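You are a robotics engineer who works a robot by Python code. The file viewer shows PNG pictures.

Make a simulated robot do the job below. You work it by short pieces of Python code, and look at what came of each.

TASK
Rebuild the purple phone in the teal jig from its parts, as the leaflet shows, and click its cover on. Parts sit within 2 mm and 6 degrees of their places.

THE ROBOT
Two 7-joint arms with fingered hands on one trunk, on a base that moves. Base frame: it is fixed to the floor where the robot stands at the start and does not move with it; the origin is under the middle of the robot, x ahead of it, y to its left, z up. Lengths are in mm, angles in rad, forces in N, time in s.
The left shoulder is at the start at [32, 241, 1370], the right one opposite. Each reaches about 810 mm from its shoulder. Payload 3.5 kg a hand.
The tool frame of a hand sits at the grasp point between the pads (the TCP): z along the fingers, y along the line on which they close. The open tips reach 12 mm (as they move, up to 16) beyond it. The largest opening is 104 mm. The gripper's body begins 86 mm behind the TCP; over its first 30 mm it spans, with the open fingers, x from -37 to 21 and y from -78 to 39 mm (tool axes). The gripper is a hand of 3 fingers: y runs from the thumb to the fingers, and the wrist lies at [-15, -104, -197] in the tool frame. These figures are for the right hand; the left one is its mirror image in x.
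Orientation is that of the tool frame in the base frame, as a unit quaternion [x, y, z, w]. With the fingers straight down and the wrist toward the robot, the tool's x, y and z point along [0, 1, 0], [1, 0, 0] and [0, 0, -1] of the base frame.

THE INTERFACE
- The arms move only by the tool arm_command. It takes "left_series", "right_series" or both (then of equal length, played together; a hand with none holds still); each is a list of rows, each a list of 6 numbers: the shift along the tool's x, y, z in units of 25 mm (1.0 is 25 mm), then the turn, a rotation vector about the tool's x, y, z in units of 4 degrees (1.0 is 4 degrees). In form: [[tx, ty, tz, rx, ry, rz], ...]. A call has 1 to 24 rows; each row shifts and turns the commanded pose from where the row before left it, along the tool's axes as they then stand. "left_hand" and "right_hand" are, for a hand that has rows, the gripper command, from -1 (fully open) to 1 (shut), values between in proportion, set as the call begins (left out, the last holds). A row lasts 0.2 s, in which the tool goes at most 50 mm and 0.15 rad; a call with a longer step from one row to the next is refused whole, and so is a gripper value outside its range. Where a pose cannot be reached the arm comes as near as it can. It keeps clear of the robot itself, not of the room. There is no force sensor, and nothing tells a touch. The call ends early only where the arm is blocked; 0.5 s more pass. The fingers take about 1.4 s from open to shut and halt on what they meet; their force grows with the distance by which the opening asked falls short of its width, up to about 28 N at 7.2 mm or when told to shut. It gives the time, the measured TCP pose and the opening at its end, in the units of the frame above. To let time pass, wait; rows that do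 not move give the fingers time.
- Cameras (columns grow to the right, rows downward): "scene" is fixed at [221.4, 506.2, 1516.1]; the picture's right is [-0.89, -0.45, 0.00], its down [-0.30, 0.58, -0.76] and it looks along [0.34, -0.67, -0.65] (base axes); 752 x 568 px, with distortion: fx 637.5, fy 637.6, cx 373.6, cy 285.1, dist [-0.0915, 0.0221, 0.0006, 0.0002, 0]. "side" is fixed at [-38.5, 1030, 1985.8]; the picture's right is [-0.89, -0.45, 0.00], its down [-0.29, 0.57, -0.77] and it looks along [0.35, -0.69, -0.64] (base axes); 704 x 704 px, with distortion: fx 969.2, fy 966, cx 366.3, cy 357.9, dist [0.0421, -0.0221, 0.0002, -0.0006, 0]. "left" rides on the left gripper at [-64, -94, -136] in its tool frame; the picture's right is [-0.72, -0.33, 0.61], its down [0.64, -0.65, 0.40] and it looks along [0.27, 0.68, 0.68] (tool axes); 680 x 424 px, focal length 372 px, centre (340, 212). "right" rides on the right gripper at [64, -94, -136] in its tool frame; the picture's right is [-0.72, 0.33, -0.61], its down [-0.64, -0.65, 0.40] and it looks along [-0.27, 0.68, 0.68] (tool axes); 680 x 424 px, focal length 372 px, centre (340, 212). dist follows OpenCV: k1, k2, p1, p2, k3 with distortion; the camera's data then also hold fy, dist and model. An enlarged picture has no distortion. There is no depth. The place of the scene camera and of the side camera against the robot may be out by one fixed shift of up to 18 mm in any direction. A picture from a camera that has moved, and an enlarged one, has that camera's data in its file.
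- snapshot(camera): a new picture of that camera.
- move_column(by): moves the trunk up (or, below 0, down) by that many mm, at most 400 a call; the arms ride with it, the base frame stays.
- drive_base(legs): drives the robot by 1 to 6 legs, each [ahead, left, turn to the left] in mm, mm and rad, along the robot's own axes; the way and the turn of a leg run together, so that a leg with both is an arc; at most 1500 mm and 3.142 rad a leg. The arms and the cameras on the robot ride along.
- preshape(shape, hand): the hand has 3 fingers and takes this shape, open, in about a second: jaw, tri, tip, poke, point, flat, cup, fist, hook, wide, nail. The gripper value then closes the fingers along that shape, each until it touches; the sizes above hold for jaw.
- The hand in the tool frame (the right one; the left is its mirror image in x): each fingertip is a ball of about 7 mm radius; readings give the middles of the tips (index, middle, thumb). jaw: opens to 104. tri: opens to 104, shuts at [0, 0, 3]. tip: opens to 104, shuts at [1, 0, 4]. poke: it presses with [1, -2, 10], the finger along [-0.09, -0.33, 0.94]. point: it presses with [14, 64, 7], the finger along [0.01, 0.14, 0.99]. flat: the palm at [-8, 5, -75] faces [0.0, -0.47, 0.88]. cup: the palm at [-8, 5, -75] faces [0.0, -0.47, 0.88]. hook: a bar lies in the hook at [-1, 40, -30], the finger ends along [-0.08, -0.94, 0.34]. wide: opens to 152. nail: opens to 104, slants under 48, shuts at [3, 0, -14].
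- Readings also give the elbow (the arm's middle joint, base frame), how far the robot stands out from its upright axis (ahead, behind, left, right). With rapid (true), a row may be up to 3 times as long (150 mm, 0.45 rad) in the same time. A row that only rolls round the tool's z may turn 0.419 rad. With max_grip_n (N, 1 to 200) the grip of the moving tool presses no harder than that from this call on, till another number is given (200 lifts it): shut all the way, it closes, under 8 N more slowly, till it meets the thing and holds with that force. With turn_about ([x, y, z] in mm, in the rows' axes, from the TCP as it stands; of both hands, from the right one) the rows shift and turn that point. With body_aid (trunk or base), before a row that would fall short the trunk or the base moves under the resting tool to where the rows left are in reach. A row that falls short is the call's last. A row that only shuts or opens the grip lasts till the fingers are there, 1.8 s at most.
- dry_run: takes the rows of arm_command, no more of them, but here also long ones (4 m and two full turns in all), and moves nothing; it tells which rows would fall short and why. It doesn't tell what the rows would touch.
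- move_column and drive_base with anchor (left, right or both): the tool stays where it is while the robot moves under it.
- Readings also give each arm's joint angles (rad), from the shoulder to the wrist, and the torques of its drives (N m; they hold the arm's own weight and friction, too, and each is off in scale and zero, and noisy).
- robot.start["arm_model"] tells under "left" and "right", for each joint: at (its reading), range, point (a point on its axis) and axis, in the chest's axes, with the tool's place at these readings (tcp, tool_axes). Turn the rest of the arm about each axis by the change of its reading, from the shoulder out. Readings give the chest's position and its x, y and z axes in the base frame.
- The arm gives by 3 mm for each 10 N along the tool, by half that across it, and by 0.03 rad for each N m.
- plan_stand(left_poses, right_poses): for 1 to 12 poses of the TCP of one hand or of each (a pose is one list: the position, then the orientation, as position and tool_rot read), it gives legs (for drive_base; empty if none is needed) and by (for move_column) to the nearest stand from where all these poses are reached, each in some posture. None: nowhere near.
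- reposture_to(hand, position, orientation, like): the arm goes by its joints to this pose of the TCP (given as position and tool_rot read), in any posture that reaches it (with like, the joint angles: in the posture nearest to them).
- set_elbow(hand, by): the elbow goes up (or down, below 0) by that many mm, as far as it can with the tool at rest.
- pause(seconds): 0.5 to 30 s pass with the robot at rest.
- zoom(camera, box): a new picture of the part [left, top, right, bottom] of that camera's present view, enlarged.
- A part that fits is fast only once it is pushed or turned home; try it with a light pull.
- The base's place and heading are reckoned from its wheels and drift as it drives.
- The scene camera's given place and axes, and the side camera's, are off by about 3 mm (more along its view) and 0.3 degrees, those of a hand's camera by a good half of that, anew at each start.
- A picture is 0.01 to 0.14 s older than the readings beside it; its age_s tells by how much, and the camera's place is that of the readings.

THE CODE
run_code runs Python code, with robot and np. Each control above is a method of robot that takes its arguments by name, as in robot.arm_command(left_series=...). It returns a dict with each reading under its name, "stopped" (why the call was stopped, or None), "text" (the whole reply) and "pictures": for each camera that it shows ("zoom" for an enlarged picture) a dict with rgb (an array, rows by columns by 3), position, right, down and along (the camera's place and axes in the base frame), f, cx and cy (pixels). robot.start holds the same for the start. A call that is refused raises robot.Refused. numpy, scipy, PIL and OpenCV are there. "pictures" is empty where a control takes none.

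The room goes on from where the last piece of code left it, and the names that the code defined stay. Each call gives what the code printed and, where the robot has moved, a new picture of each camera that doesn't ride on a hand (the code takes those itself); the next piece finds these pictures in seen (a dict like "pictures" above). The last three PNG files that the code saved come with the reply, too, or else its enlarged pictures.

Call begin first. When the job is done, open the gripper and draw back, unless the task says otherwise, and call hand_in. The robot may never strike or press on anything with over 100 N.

Request:
begin()

```text
The code runs in /workdir/runs/start0.
clock: 0.0
left_position: [454.5, 92.3, 1150.2]
left_tool_rot: [0.707, 0.708, 0.0, 0.0]
left_grip_width: 103.6
left_shape: jaw
left_fingertips: [[-5.9, 58.3, 2.7], [11.4, 59.0, 3.7], [0.1, -58.8, 2.3]]
left_joint angles: [0.593, -0.044, -0.45, 2.072, -0.084, -2.011, 0.41]
left_joint torques: [10.33, -2.72, 0.94, 3.35, -0.17, 0.5, 0.05]
left_elbow: [212.6, 215.0, 1130.2]
right_position: [468.6, -226.2, 1117.6]
right_tool_rot: [0.707, 0.707, -0.001, 0.0]
right_grip_width: 103.7
right_shape: jaw
right_fingertips: [[5.6, 57.9, 2.6], [-11.1, 58.6, 4.6], [0.0, -59.1, 2.1]]
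right_joint angles: [0.469, 0.265, -0.173, 2.108, 0.227, -1.843, 0.291]
right_joint torques: [9.79, 1.68, 1.56, 3.36, -0.14, 0.57, 0.04]
right_elbow: [179.3, -317.1, 1119.1]
trunk travel left (down, up): [-465.0, 289.0]
robot x, y, heading: [-2.5, 1.1, 0.002]
stands out: [545.0, 240.0, 298.0, 375.0]
chest position: [12.0, 0.3, 1370.8]
chest axes: [[0.9994, 0.0, -0.0336], [0.0, 1.0, 0.0], [0.0336, 0.0, 0.9994]]
at 0 s; pictures: scene, side
```

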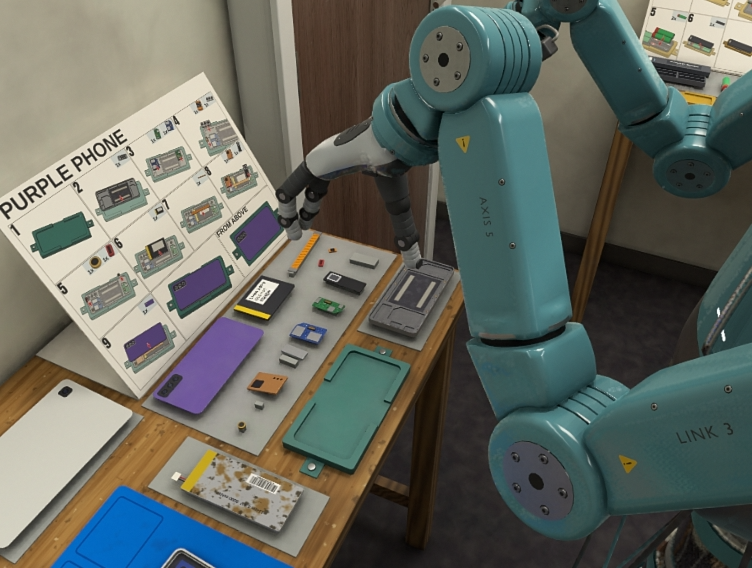

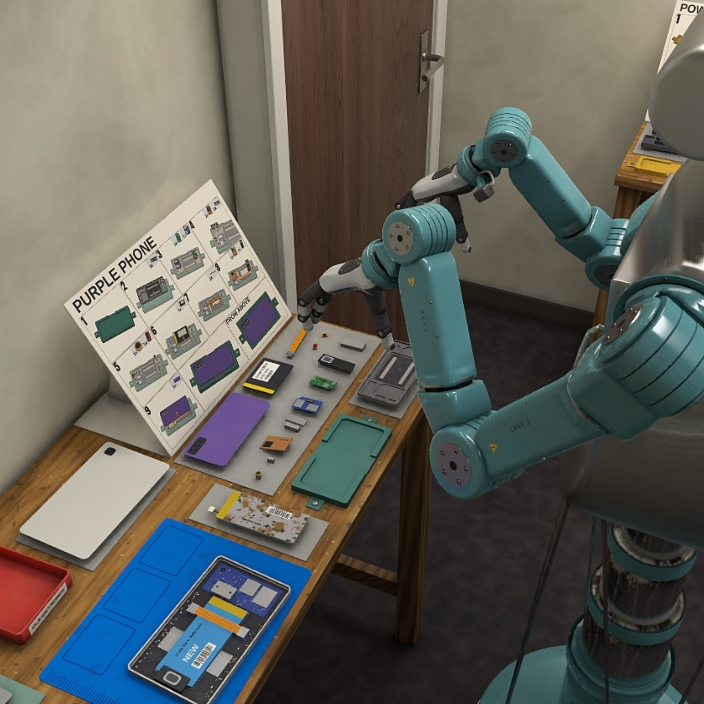

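```python
from PIL import Image
import cv2, json
print(robot.start.keys())
print(robot.start["arm_model"])
r=robot.zoom(camera="scene", box=[0,60,300,400])
z=r['pictures']['zoom']; print(z['rgb'].shape, {k:v for k,v in z.items() if k!='rgb'})
Image.fromarray(z['rgb']).save('z1.png')
for c in ['left','right']:
    r=robot.snapshot(camera=c); p=r['pictures'][c]
    print({k:v for k,v in p.items() if k!='rgb'})
    Image.fromarray(p['rgb']).save(c+'.png')
```

```text
dict_keys(['stopped', 'text', 'clock', 'left_position', 'left_tool_rot', 'left_grip_width', 'left_shape', 'left_fingertips', 'left_joint angles', 'left_joint torques', 'left_elbow', 'right_position', 'right_tool_rot', 'right_grip_width', 'right_shape', 'right_fingertips', 'right_joint angles', 'right_joint torques', 'right_elbow', 'trunk travel left (down, up)', 'robot x, y, heading', 'stands out', 'chest position', 'chest axes', 'pictures', 'arm_model'])
{'left': {'at': [0.59271, -0.04311, -0.44995, 2.07083, -0.08447, -2.0101, 0.40998], 'range': [[-1.15192, 2.96706], [-0.40143, 2.56563], [-2.56563, 2.56563], [0.03491, 2.51327], [-2.86234, 2.86234], [-2.00713, 2.00713], [-3.00197, 3.00197]], 'point': [[20.0, 173.5, 0.0], [20.0, 240.5, 0.0], [70.5, 236.6, -75.0], [209.5, 215.0, -235.0], [267.4, 175.8, -172.9], [339.1, 107.5, -11.5], [373.6, 107.5, -54.3]], 'axis': [[0.0, -1.0, 0.0], [0.8295, 0.0, 0.5585], [-0.558, 0.0431, 0.8287], [-0.3825, -0.8996, -0.2108], [-0.3787, 0.3607, -0.8524], [-0.31, -0.9172, -0.2504], [-0.6283, 0.0, 0.778]], 'slides': [False, False, False, False, False, False, False], 'tcp': [450.1, 92.4, -205.1], 'tool_axes': [[0.0, 1.0, 0.0], [0.9994, 0.0, 0.0335], [0.0335, 0.0, -0.9994]]}, 'right': {'at': [0.4688, 0.26581, -0.17279, 2.10871, 0.22759, -1.84272, 0.29147], 'range': [[-1.15192, 2.96706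], [-0.40143, 2.56563], [-2.56563, 2.56563], [0.03491, 2.51327], [-2.86234, 2.86234], [-2.00713, 2.00713], [-3.00197, 3.00197]], 'point': [[20.0, -173.5, 0.0], [20.0, -240.5, 0.0], [59.4, -264.3, -77.9], [177.3, -315.0, -248.0], [250.2, -294.4, -193.0], [354.1, -241.9, -43.7], [388.7, -241.9, -86.5]], 'axis': [[0.0, -1.0, 0.0], [-0.8921, 0.0, -0.4519], [0.436, -0.2627, -0.8607], [0.0364, -0.9505, 0.3086], [0.5489, 0.2771, 0.7886], [0.2239, -0.9577, 0.1806], [0.6283, 0.0002, -0.778]], 'slides': [False, False, False, False, False, False, False], 'tcp': [465.1, -226.8, -237.3], 'tool_axes': [[-0.0004, 1.0, -0.0001], [0.9994, 0.0004, 0.0336], [0.0336, -0.0001, -0.9994]]}}
(567, 752, 3) {'position': array([ 221.4,  506.2, 1516.1]), 'right': array([-0.8915, -0.4529,  0.    ]), 'down': array([-0.2961,  0.5828, -0.7568]), 'along': array([ 0.3428, -0.6747, -0.6537]), 'f': 1022.3, 'cx': 641.0, 'cy': 376.8, 'age_s': 0.035}
{'position': array([ 362.8,   29.7, 1287. ]), 'right': array([-0.3256, -0.719 , -0.614 ]), 'down': array([-0.6523,  0.6409, -0.4047]), 'along': array([ 0.6845,  0.2688, -0.6777]), 'f': 371.7, 'cx': 340.0, 'cy': 212.0, 'age_s': 0.018}
{'position': array([ 375.5, -164. , 1252.7]), 'right': array([ 0.328 , -0.7184,  0.6135]), 'down': array([-0.652 , -0.6421, -0.4033]), 'along': array([ 0.6837, -0.2677, -0.6789]), 'f': 371.7, 'cx': 340.0, 'cy': 212.0, 'age_s': 0.021}
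at 0 s; pictures: z1.png, left.png, right.png
```

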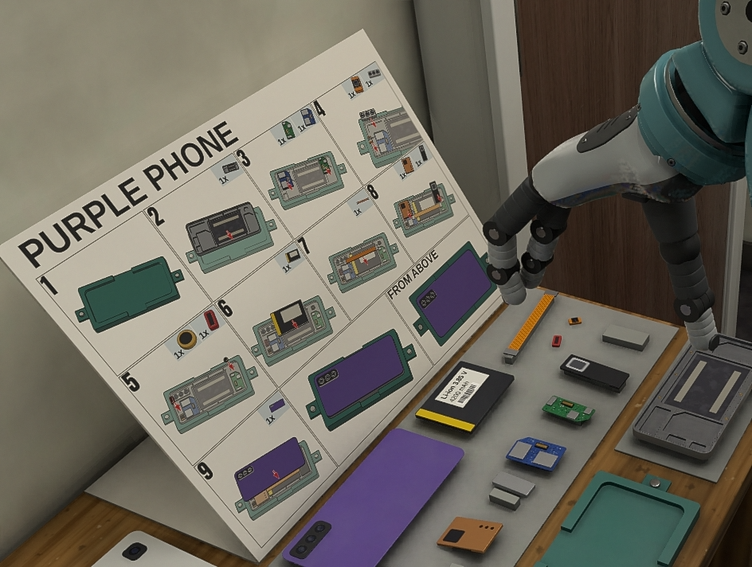

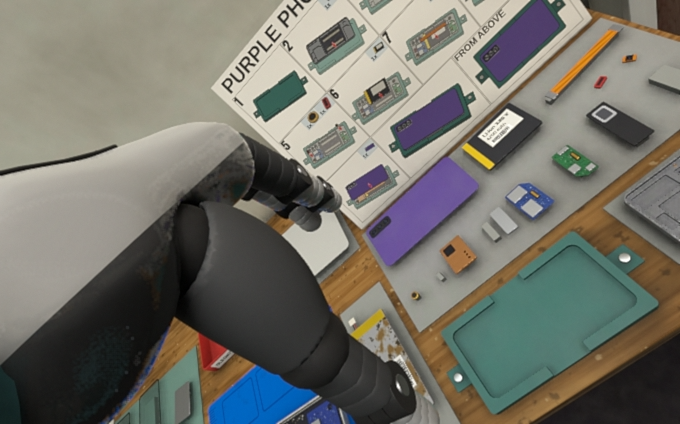

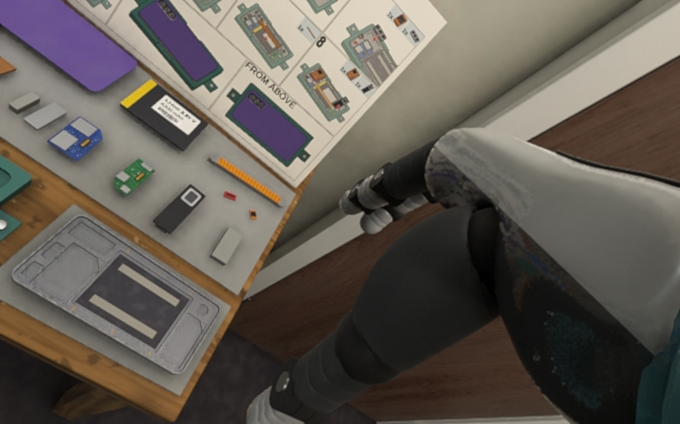

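```python
def Z(cam, box, name=None):
    r=robot.zoom(camera=cam, box=[int(b) for b in box]); z=r['pictures']['zoom']
    if name: Image.fromarray(z['rgb']).save(name)
    return z
z=Z('scene',[130,75,270,215],'a.png'); print(z['rgb'].shape,z['f'])
z=Z('scene',[20,140,160,280],'b.png')
z=Z('scene',[60,215,200,355],'c.png')
```

```text
(567, 752, 3) 2496.6
at 0 s; pictures: a.png, b.png, c.png
```

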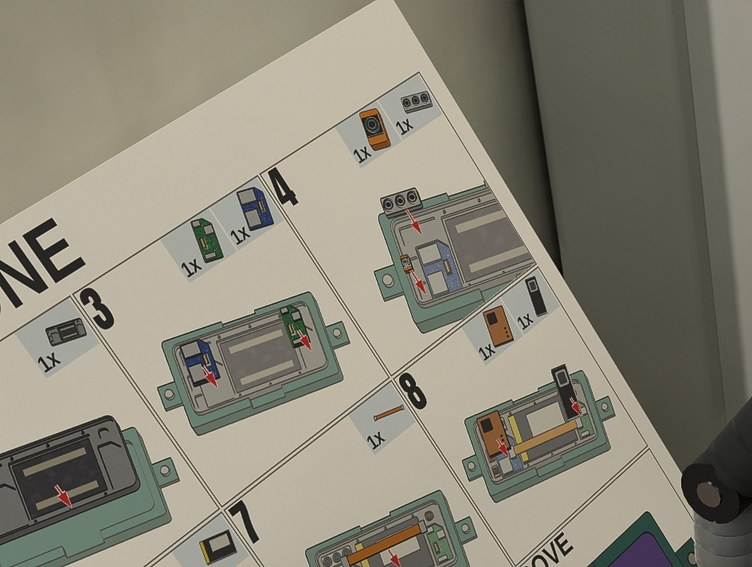

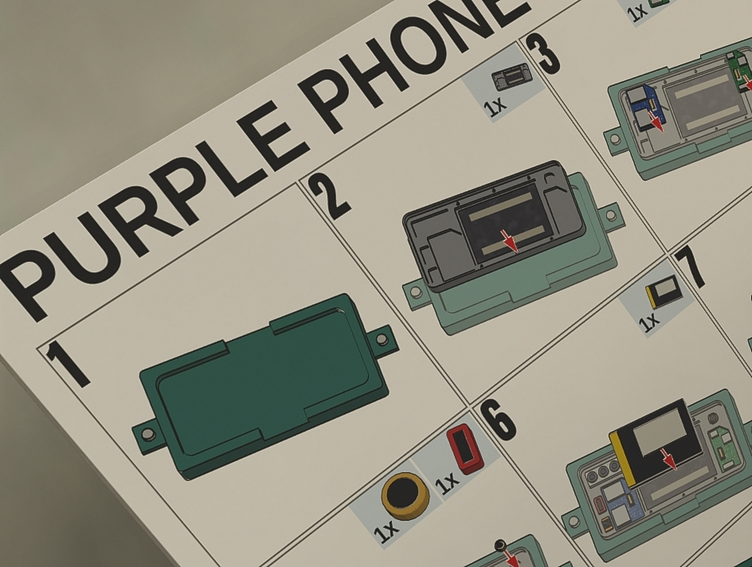

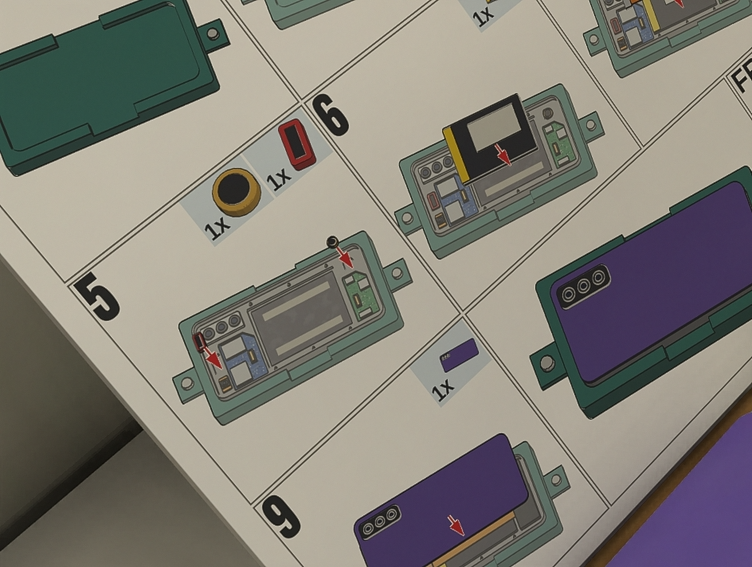

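```python
import numpy as np
from scipy.spatial.transform import Rotation as Rot
np.set_printoptions(precision=2,suppress=True,linewidth=150)
def camK(c):
    return np.array([[c['f'],0,c['cx']],[0,c.get('fy',c['f']),c['cy']],[0,0,1.]])
def camR(c):
    R=np.array([c['right'],c['down'],c['along']],float)
    U,_,Vt=np.linalg.svd(R); return U@Vt
def proj(c,P):
    P=np.asarray(P,float); sh=P.shape[:-1]
    Q=(P.reshape(-1,3)-c['position'])@camR(c).T
    x=Q[:,0]/Q[:,2]; y=Q[:,1]/Q[:,2]
    d=c.get('dist')
    if d is not None:
        k1,k2,p1,p2,k3=d; r2=x*x+y*y; s=1+k1*r2+k2*r2**2+k3*r2**3
        x,y=x*s+2*p1*x*y+p2*(r2+2*x*x), y*s+p1*(r2+2*y*y)+2*p2*x*y
    return np.stack([c['f']*x+c['cx'],c.get('fy',c['f'])*y+c['cy']],-1).reshape(*sh,2)
def ray(c,uv):
    d=c.get('dist')
    if d is not None:
        xy=cv2.undistortPoints(np.array([[uv]],float),camK(c),np.array(d,float))[0,0]
    else: xy=[(uv[0]-c['cx'])/c['f'],(uv[1]-c['cy'])/c.get('fy',c['f'])]
    v=camR(c).T@np.array([xy[0],xy[1],1]); return v/np.linalg.norm(v)
def tri(*obs):
    A=np.zeros((3,3));b=np.zeros(3)
    for c,uv in obs:
        v=ray(c,uv);M=np.eye(3)-np.outer(v,v);A+=M;b+=M@c['position']
    p=np.linalg.solve(A,b)
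    res=[np.linalg.norm(np.cross(ray(c,uv),p-c['position'])) for c,uv in obs]
    return p,np.array(res)
def onz(c,uv,z):
    v=ray(c,uv);return c['position']+v*(z-c['position'][2])/v[2]
def warp(c,o,ex,ey,w,h):
    jj,ii=np.meshgrid(np.arange(w),np.arange(h))
    P=o+jj[...,None]*ex+ii[...,None]*ey
    uv=proj(c,P).astype(np.float32)
    return cv2.remap(c['rgb'],uv[...,0],uv[...,1],cv2.INTER_CUBIC)
def save(a,n): Image.fromarray(a).save(n)
S=robot.start['pictures']['scene'];D=robot.start['pictures']['side']
print({k:v for k,v in S.items() if k!='rgb'})
L=robot.snapshot(camera='left')['pictures']['left'];Rr=robot.snapshot(camera='right')['pictures']['right']
print('leaf top right',tri((S,(204,72)),(D,(212,179))))
print('leaf bot left',tri((S,(139,399)),(D,(172,456))))
print('leaf top left',tri((L,(211,87)),(D,(64,304))))
print('leaf bot right',tri((L,(590,16)),(Rr,(296,187))))
print('screw L',tri((S,(311,466)),(D,(315,502)),(L,(458,378))))
print('screw R',tri((S,(384,351)),(D,(370,420)),(L,(624,257))))
print('motor',tri((S,(242,427)),(D,(258,474)),(L,(416,295))))
print('orange',tri((S,(332,250)),(D,(325,335)),(L,(629,58)),(Rr,(253,215))))
print('orange',tri((L,(629,58)),(Rr,(253,215))))
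print('red',tri((L,(601,82)),(Rr,(230,196))))
```

```text
{'position': array([ 221.4,  506.2, 1516.1]), 'right': array([-0.89, -0.45,  0.  ]), 'down': array([-0.3 ,  0.58, -0.76]), 'along': array([ 0.34, -0.67, -0.65]), 'f': 637.5, 'cx': 373.6, 'cy': 285.1, 'fy': 637.6, 'dist': array([-0.09,  0.02,  0.  ,  0.  ,  0.  ]), 'model': 'radial', 'age_s': 0.035}
leaf top right (array([ 923.16, -259.81, 1109.45]), array([2.32, 2.32]))
leaf bot left (array([748.54, 167.95, 849.64]), array([2.26, 2.26]))
leaf top left (array([ 890.42,  184.7 , 1120.33]), array([3.98, 3.98]))
leaf bot right (array([ 757.41, -241.06,  855.12]), array([2.86, 2.86]))
screw L (array([481.53, 160.98, 865.41]), array([1.61, 3.96, 2.65]))
screw R (array([487.84, -41.43, 868.15]), array([4.02, 4.06, 0.08]))
motor (array([586.97, 153.79, 869.08]), array([2.66, 5.35, 2.93]))
orange (array([ 666.39, -212.96,  862.25]), array([2.99, 5.96, 3.17, 5.27]))
orange (array([ 670.52, -215.17,  850.82]), array([1.8, 1.8]))
red (array([ 669.33, -177.14,  851.56]), array([1.13, 1.13]))
at 0 s; pictures: none, as the robot has not moved
```

```python
# leaflet plane in scene-camera frame
TR=tri((S,(204,72)),(D,(212,179)))[0]; BL=tri((S,(139,399)),(D,(172,456)))[0]
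TL=np.array([890,184,1120.]); 
ex=np.array([0.06,-1,0]);ex/=np.linalg.norm(ex)
d=BL-TR; d-=ex*(d@ex); H=np.linalg.norm(d); ey=d/H
W=(TR-BL)@ex
O=TR-ex*W
print(O,W,H,ey)
def leaf(u0,v0,u1,v1,res,cam='scene'):
    c=S if cam=='scene' else D
    cs=np.array([O+ex*u+ey*v for u in (u0,u1) for v in (v0,v1)])
    uv=proj(c,cs); box=[*np.maximum(uv.min(0)-3,0),*(uv.max(0)+3)]
    z=Z(cam,box)
    return warp(z,O+ex*u0+ey*v0,ex/res,ey/res,int((u1-u0)*res),int((v1-v0)*res))
save(leaf(0,0,W,H,2.5),'a.png')
```

```text
[ 896.96  176.85 1109.45] 437.4477551832852 299.34044443962324 [-0.5  -0.03 -0.87]
at 0 s; pictures: a.png
```

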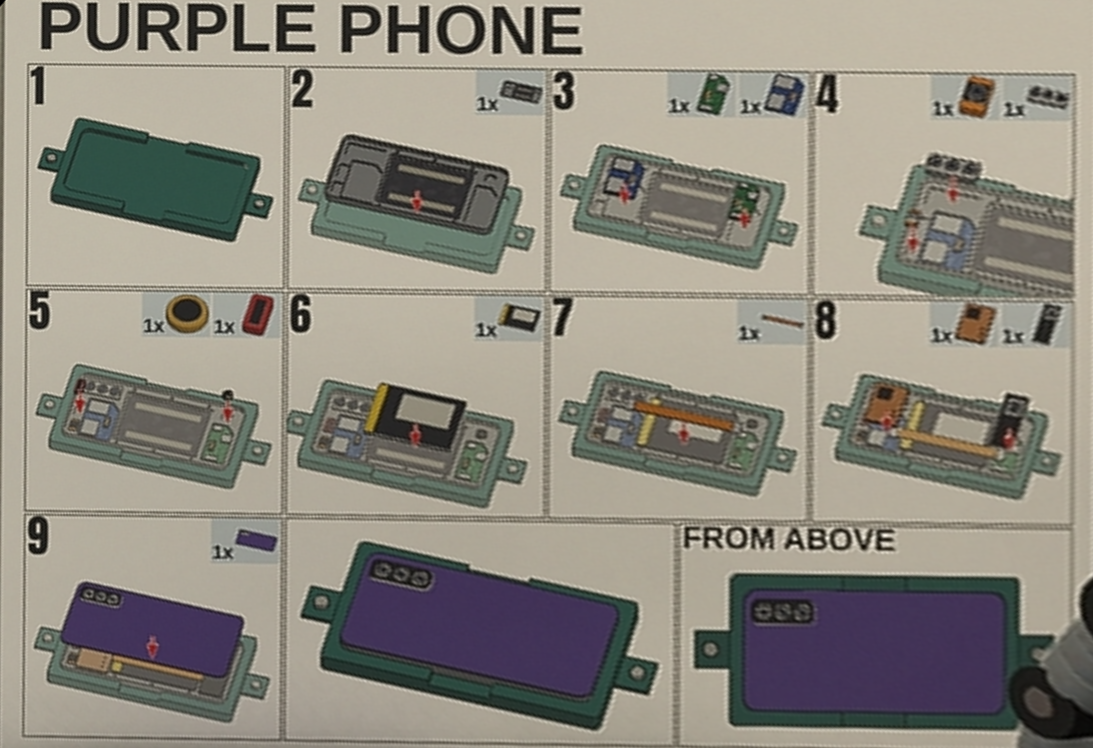

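```python
save(leaf(113,26,222,118,9),'a.png')
save(leaf(218,26,327,118,9),'b.png')
save(leaf(323,26,432,120,9),'c.png')
```

```text
at 0 s; pictures: a.png, b.png, c.png
```

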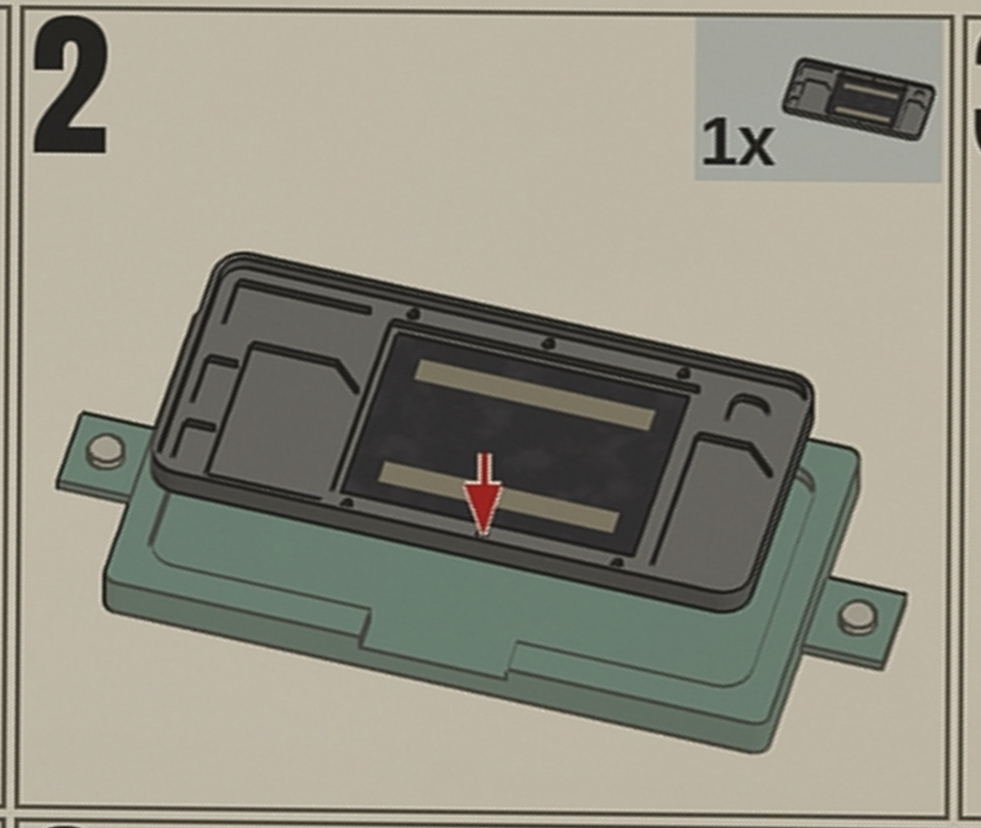

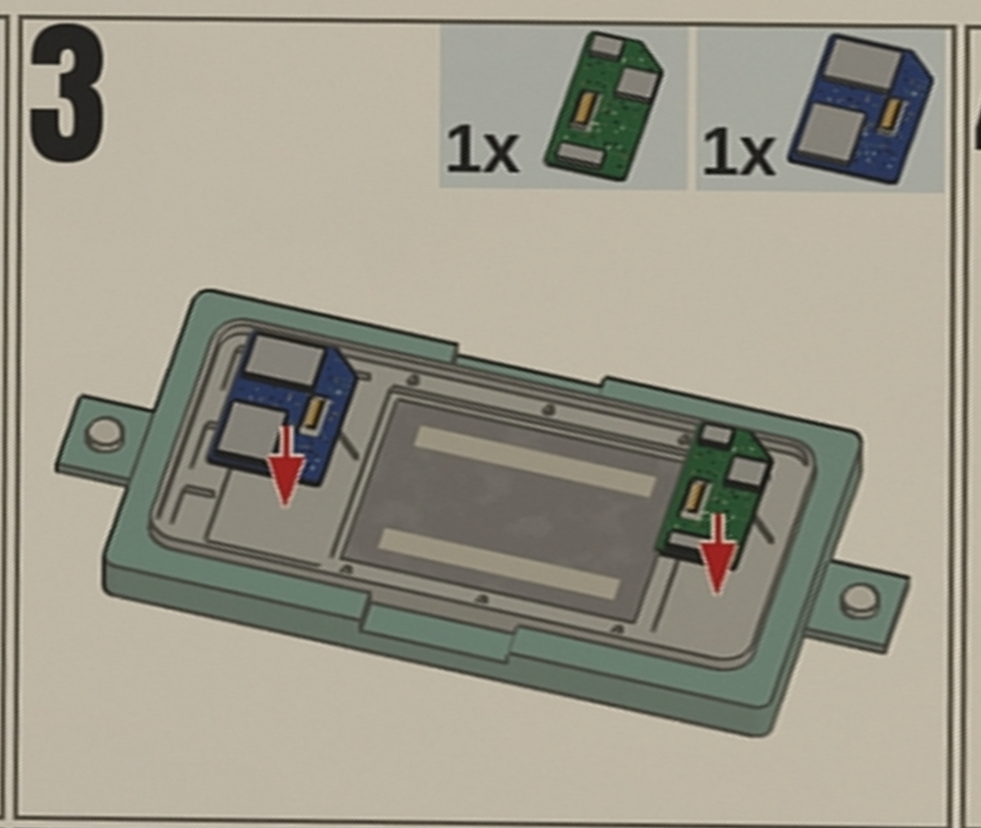

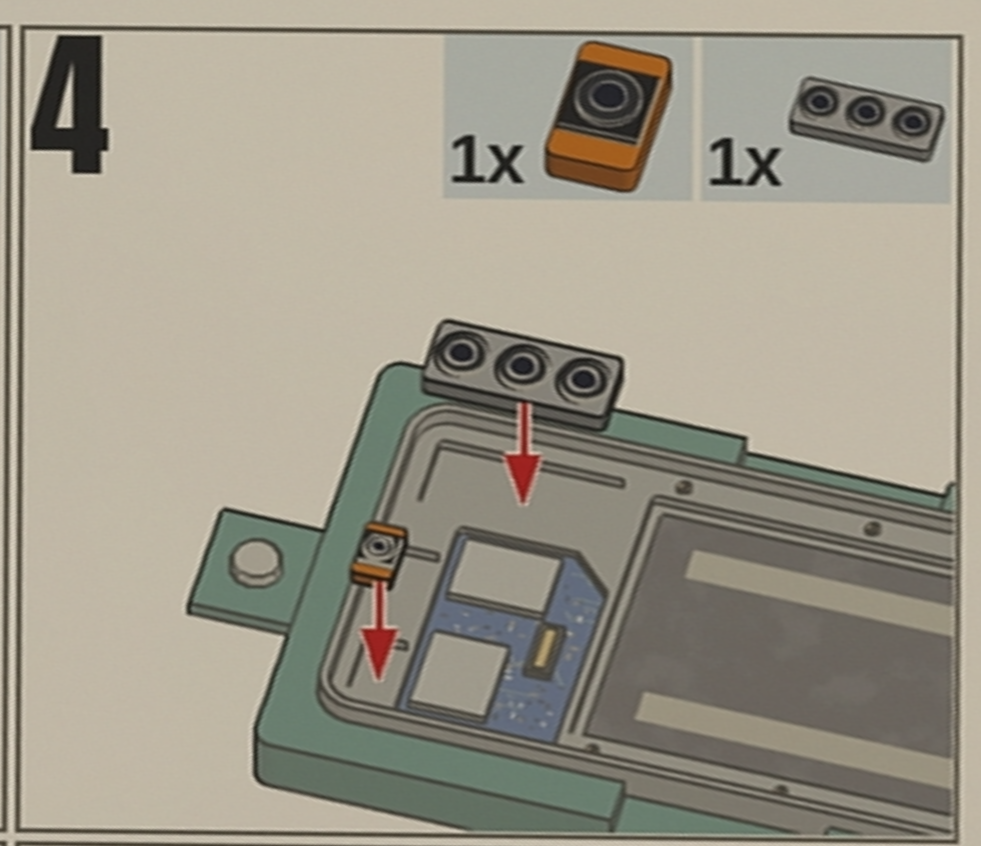

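```python
save(leaf(8,115,117,208,9),'a.png')
save(leaf(113,115,222,208,9),'b.png')
save(leaf(218,115,327,210,9),'c.png')
```

```text
at 0 s; pictures: a.png, b.png, c.png
```

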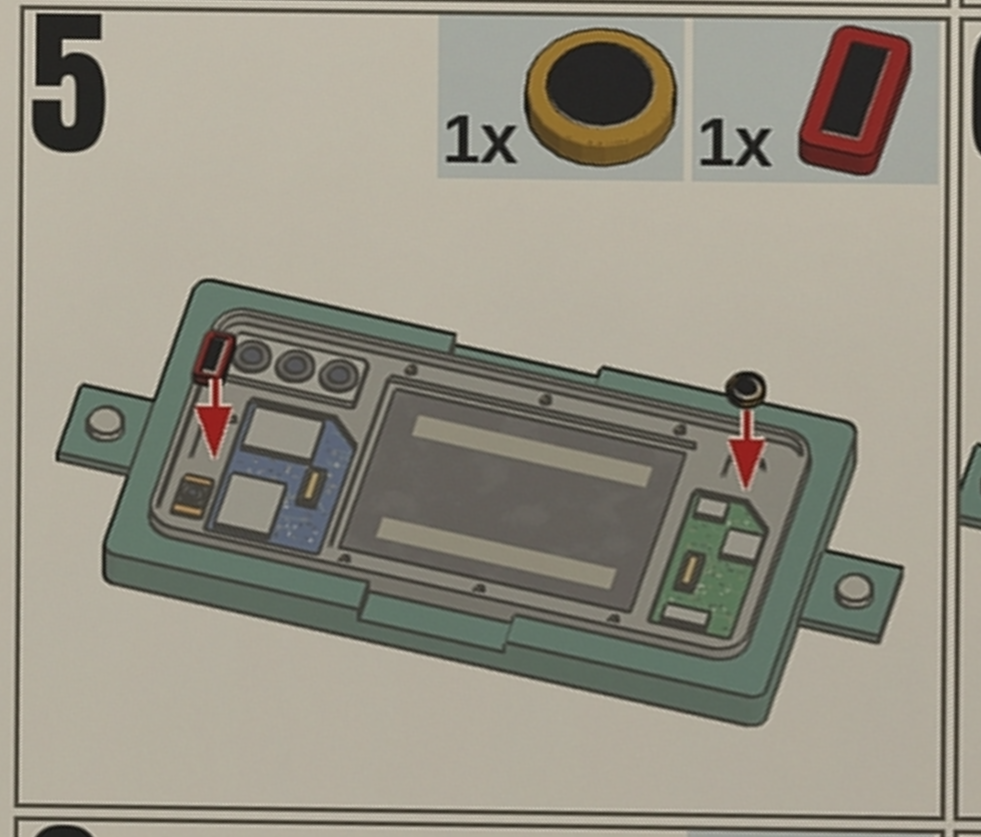

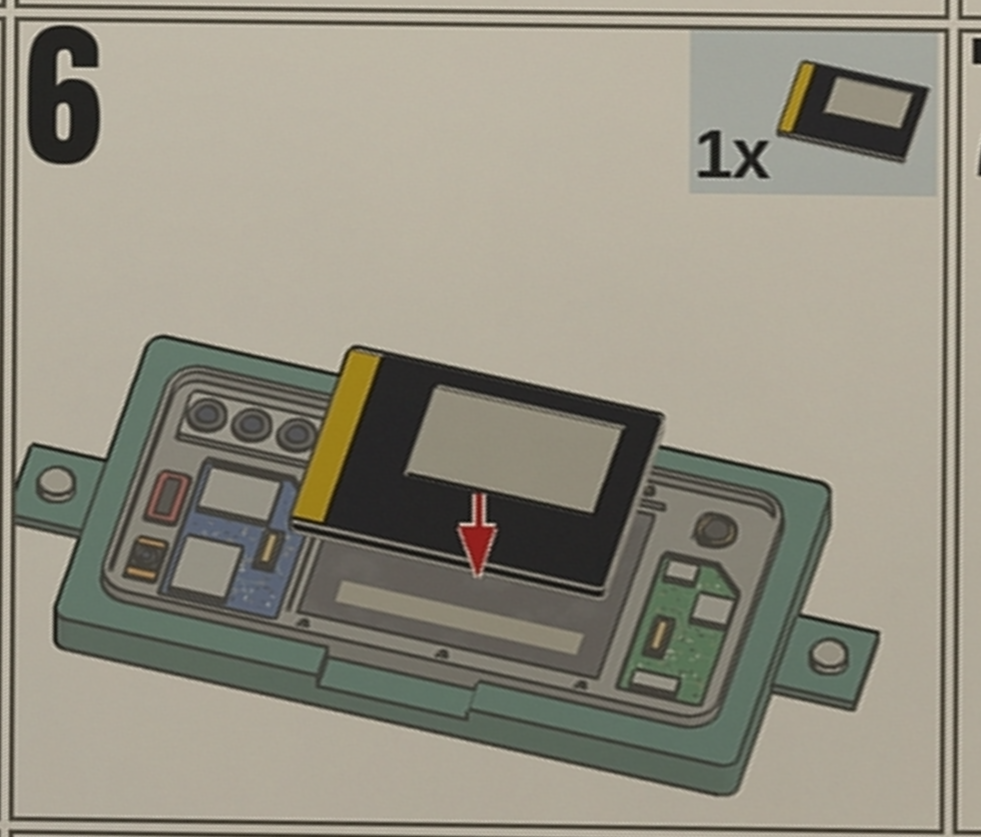

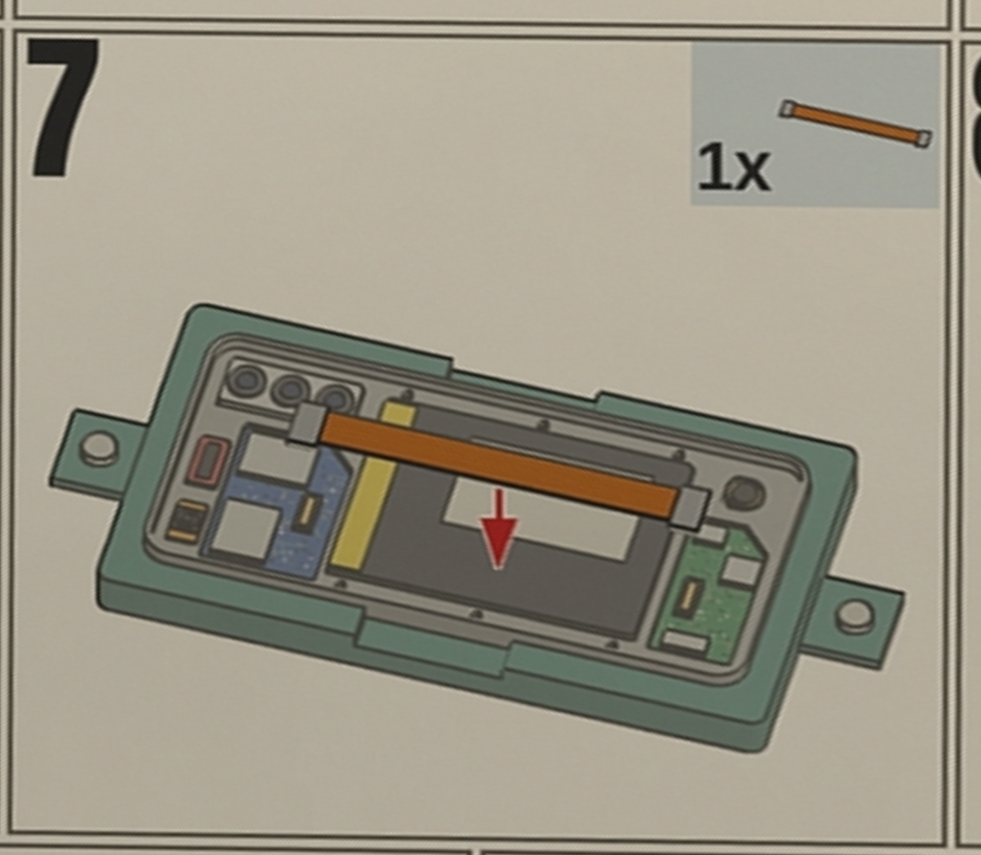

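```python
save(leaf(323,115,432,210,9),'a.png')
save(leaf(8,205,117,298,9),'b.png')
z=Z('scene',[140,220,470,480],'c.png')
```

```text
at 0 s; pictures: a.png, b.png, c.png
```

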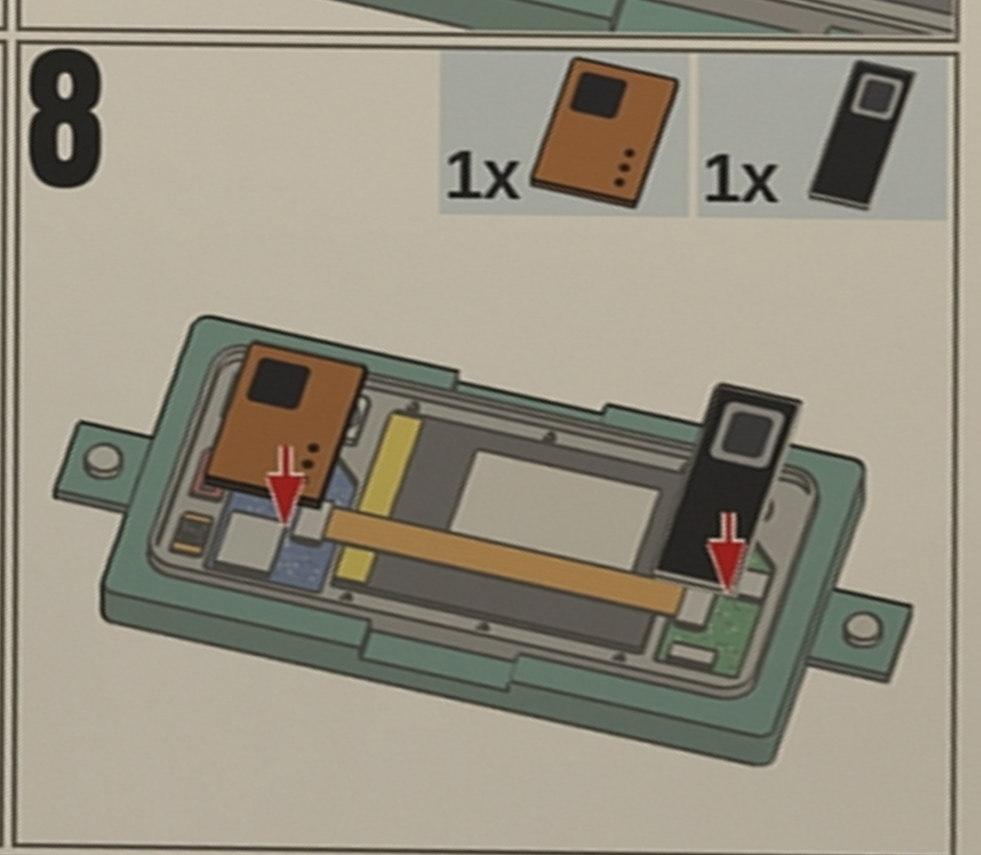

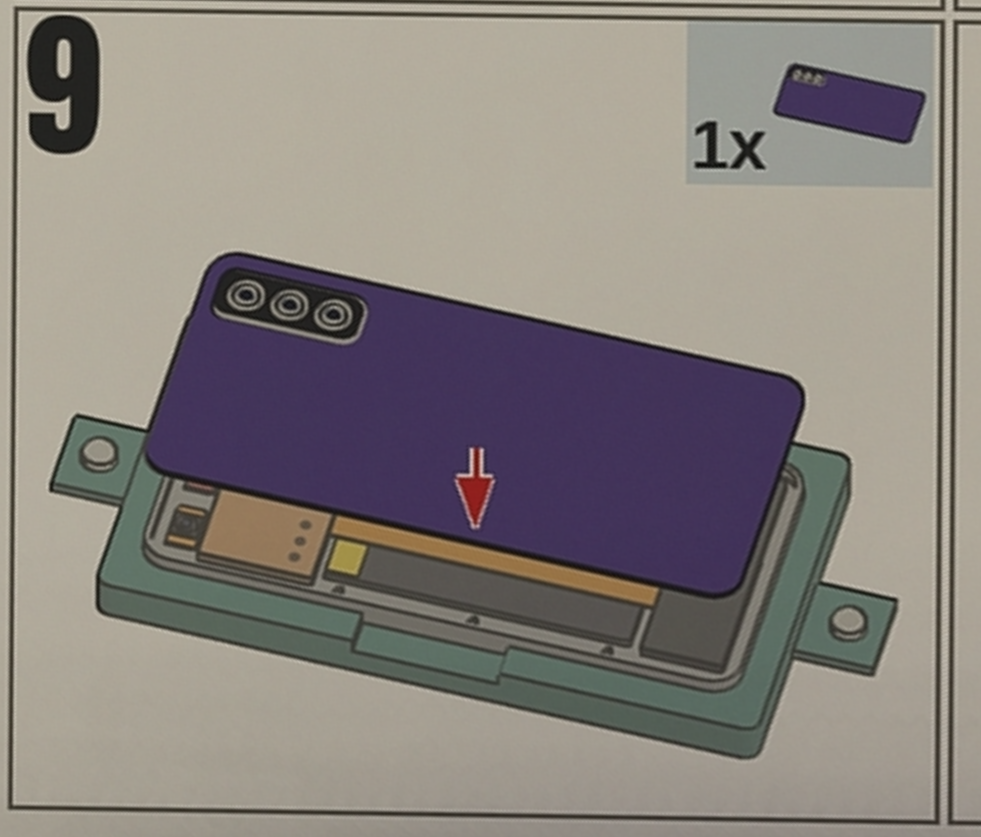

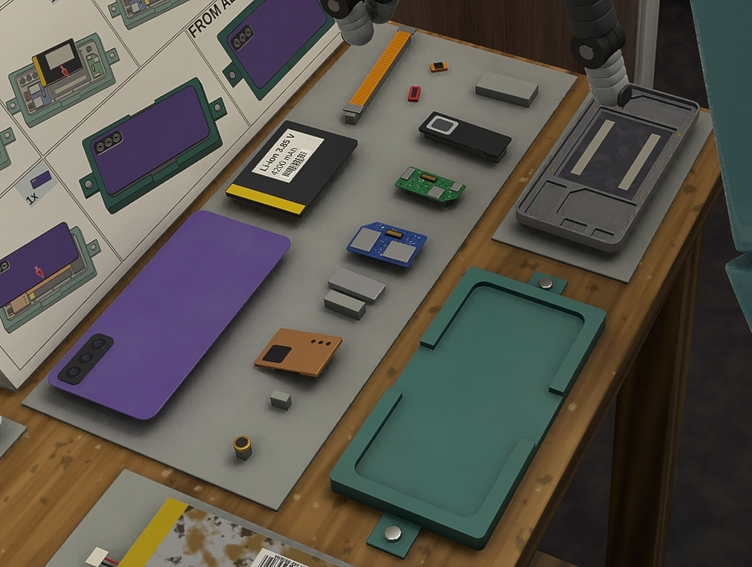

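```python
z=Z('scene',[230,340,345,440],'a.png')
z=Z('scene',[280,225,400,315],'b.png')
z=Z('left',[440,150,610,280],'c.png')
```

```text
at 0 s; pictures: a.png, b.png, c.png
```

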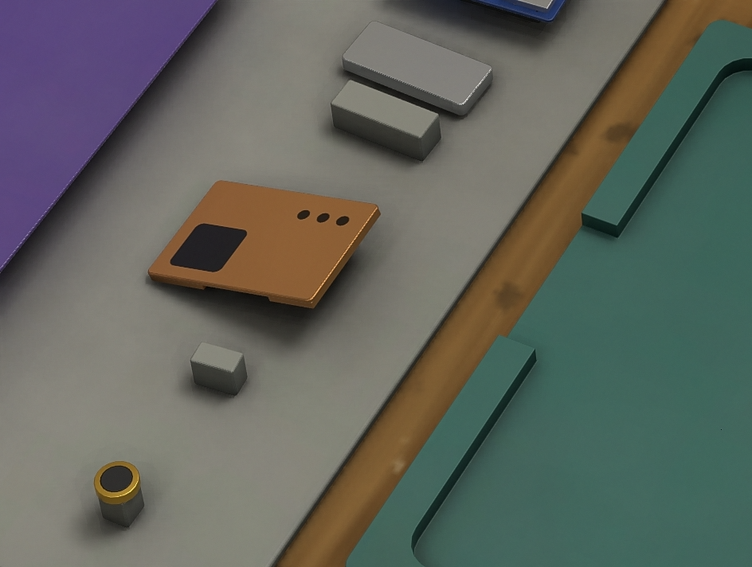

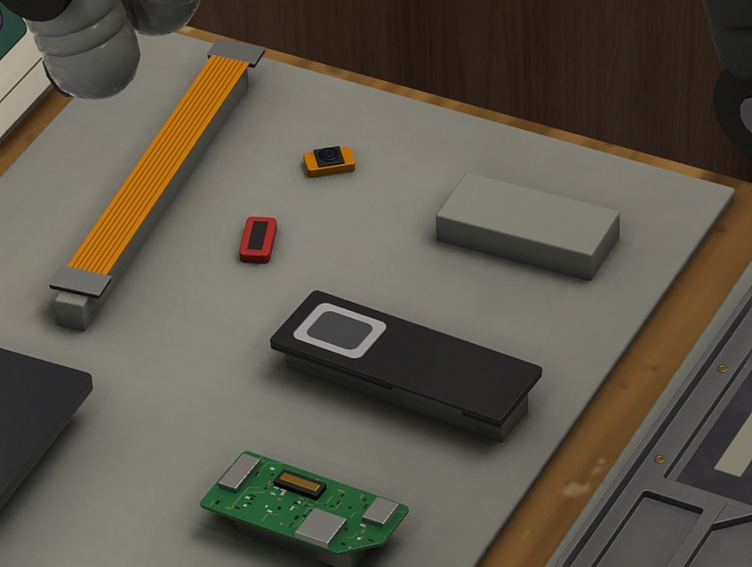

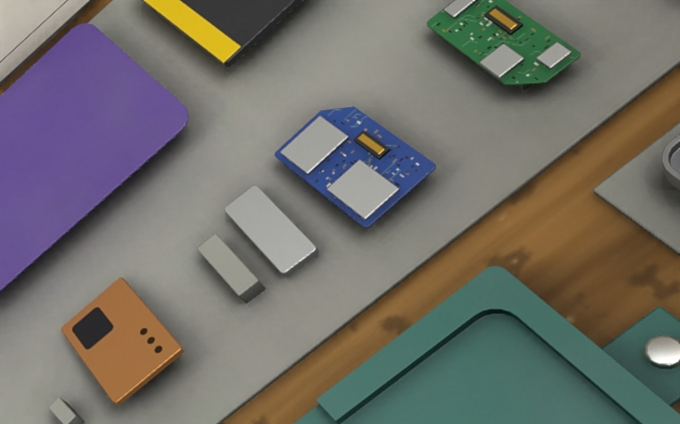

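```python
import time
def Rdown(yaw):  # fingers down, tool y along heading yaw (deg)
    return Rot.from_euler('z',yaw,degrees=True).as_matrix()@np.array([[0,1,0],[1,0,0],[0,0,-1.]])
def q(R): return Rot.from_matrix(R).as_quat().tolist()
poses=[[490,-150,860]+q(Rdown(0)),[670,-215,850]+q(Rdown(0)),[485,60,860]+q(Rdown(0)),[485,130,860]+q(Rdown(0)),[590,154,860]+q(Rdown(0)),[690,80,860]+q(Rdown(0)),[485,130,860]+q(Rdown(90))]
r=robot.plan_stand(right_poses=poses); print(r['text'])
r=robot.plan_stand(left_poses=poses[2:6]); print(r['text'])
for p in poses:
    print(p[:3],robot.plan_stand(right_poses=[p])['text'])
```

```text
legs: [[150.0, 150.0, 0.0]]
by: -100.0
legs: [[75.0, 0.0, 0.0]]
by: -200.0
[490, -150, 860] legs: []
by: -100.0
[670, -215, 850] legs: []
by: -300.0
[485, 60, 860] legs: [[75.0, 75.0, 0.0]]
by: 0.0
[485, 130, 860] legs: [[75.0, 75.0, 0.0]]
by: -100.0
[590, 154, 860] legs: [[150.0, 75.0, 0.0]]
by: -100.0
[690, 80, 860] legs: [[75.0, 75.0, 0.0]]
by: -300.0
[485, 130, 860] legs: []
by: -400.0
at 0 s; pictures: scene, side
```

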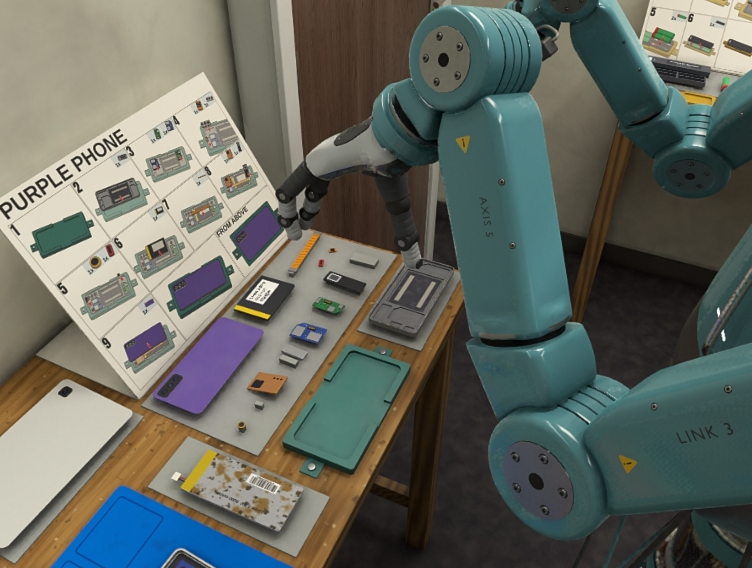

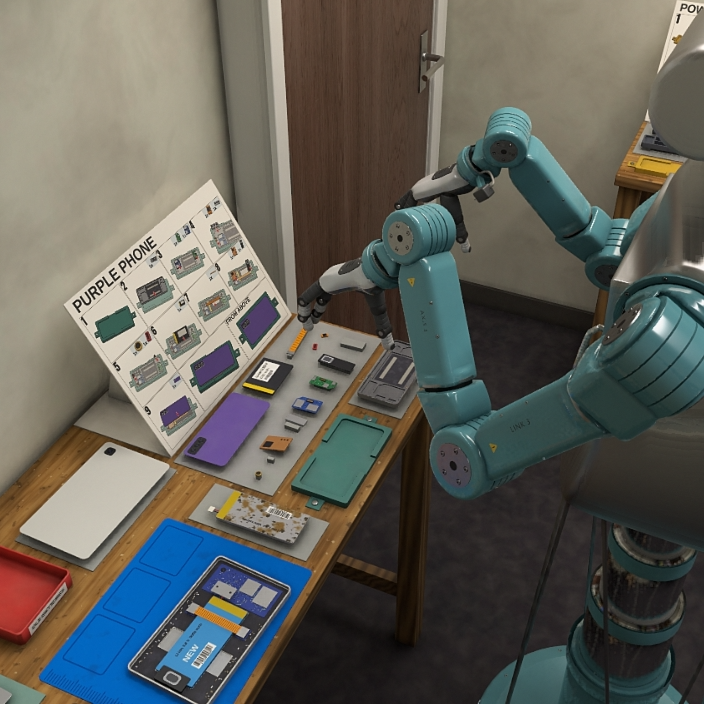

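```python
def top(c,x0,x1,y0,y1,z,res,grid=10,lab=True):
    w=int((y1-y0)*res);h=int((x1-x0)*res)
    im=warp(c,np.array([x1,y1,z],float),np.array([0,-1/res,0]),np.array([-1/res,0,0]),w,h).copy()
    if grid:
        for x in np.arange(np.ceil(x0/grid)*grid,x1,grid):
            v=int(round((x1-x)*res)); cv2.line(im,(0,v),(8,v),(255,255,0),1); cv2.putText(im,'%g'%x,(10,v+4),0,0.4,(255,255,0),1)
            for y in np.arange(np.ceil(y0/grid)*grid,y1,grid):
                u=int(round((y1-y)*res)); im[max(v-1,0):v+2,u:u+1]=(255,0,255); im[v:v+1,max(u-1,0):u+2]=(255,0,255)
        for y in np.arange(np.ceil(y0/grid)*grid,y1,grid):
            u=int(round((y1-y)*res)); cv2.line(im,(u,0),(u,8),(255,255,0),1); cv2.putText(im,'%g'%y,(u-10,20),0,0.4,(255,255,0),1)
    return im
zl=Z('left',[340,0,680,424]); zr=Z('right',[0,0,340,424])
save(top(zl,400,780,-280,220,858,2,50),'a.png')
save(top(zr,400,780,-280,220,858,2,50),'b.png')
```

```text
at 0 s; pictures: a.png, b.png
```

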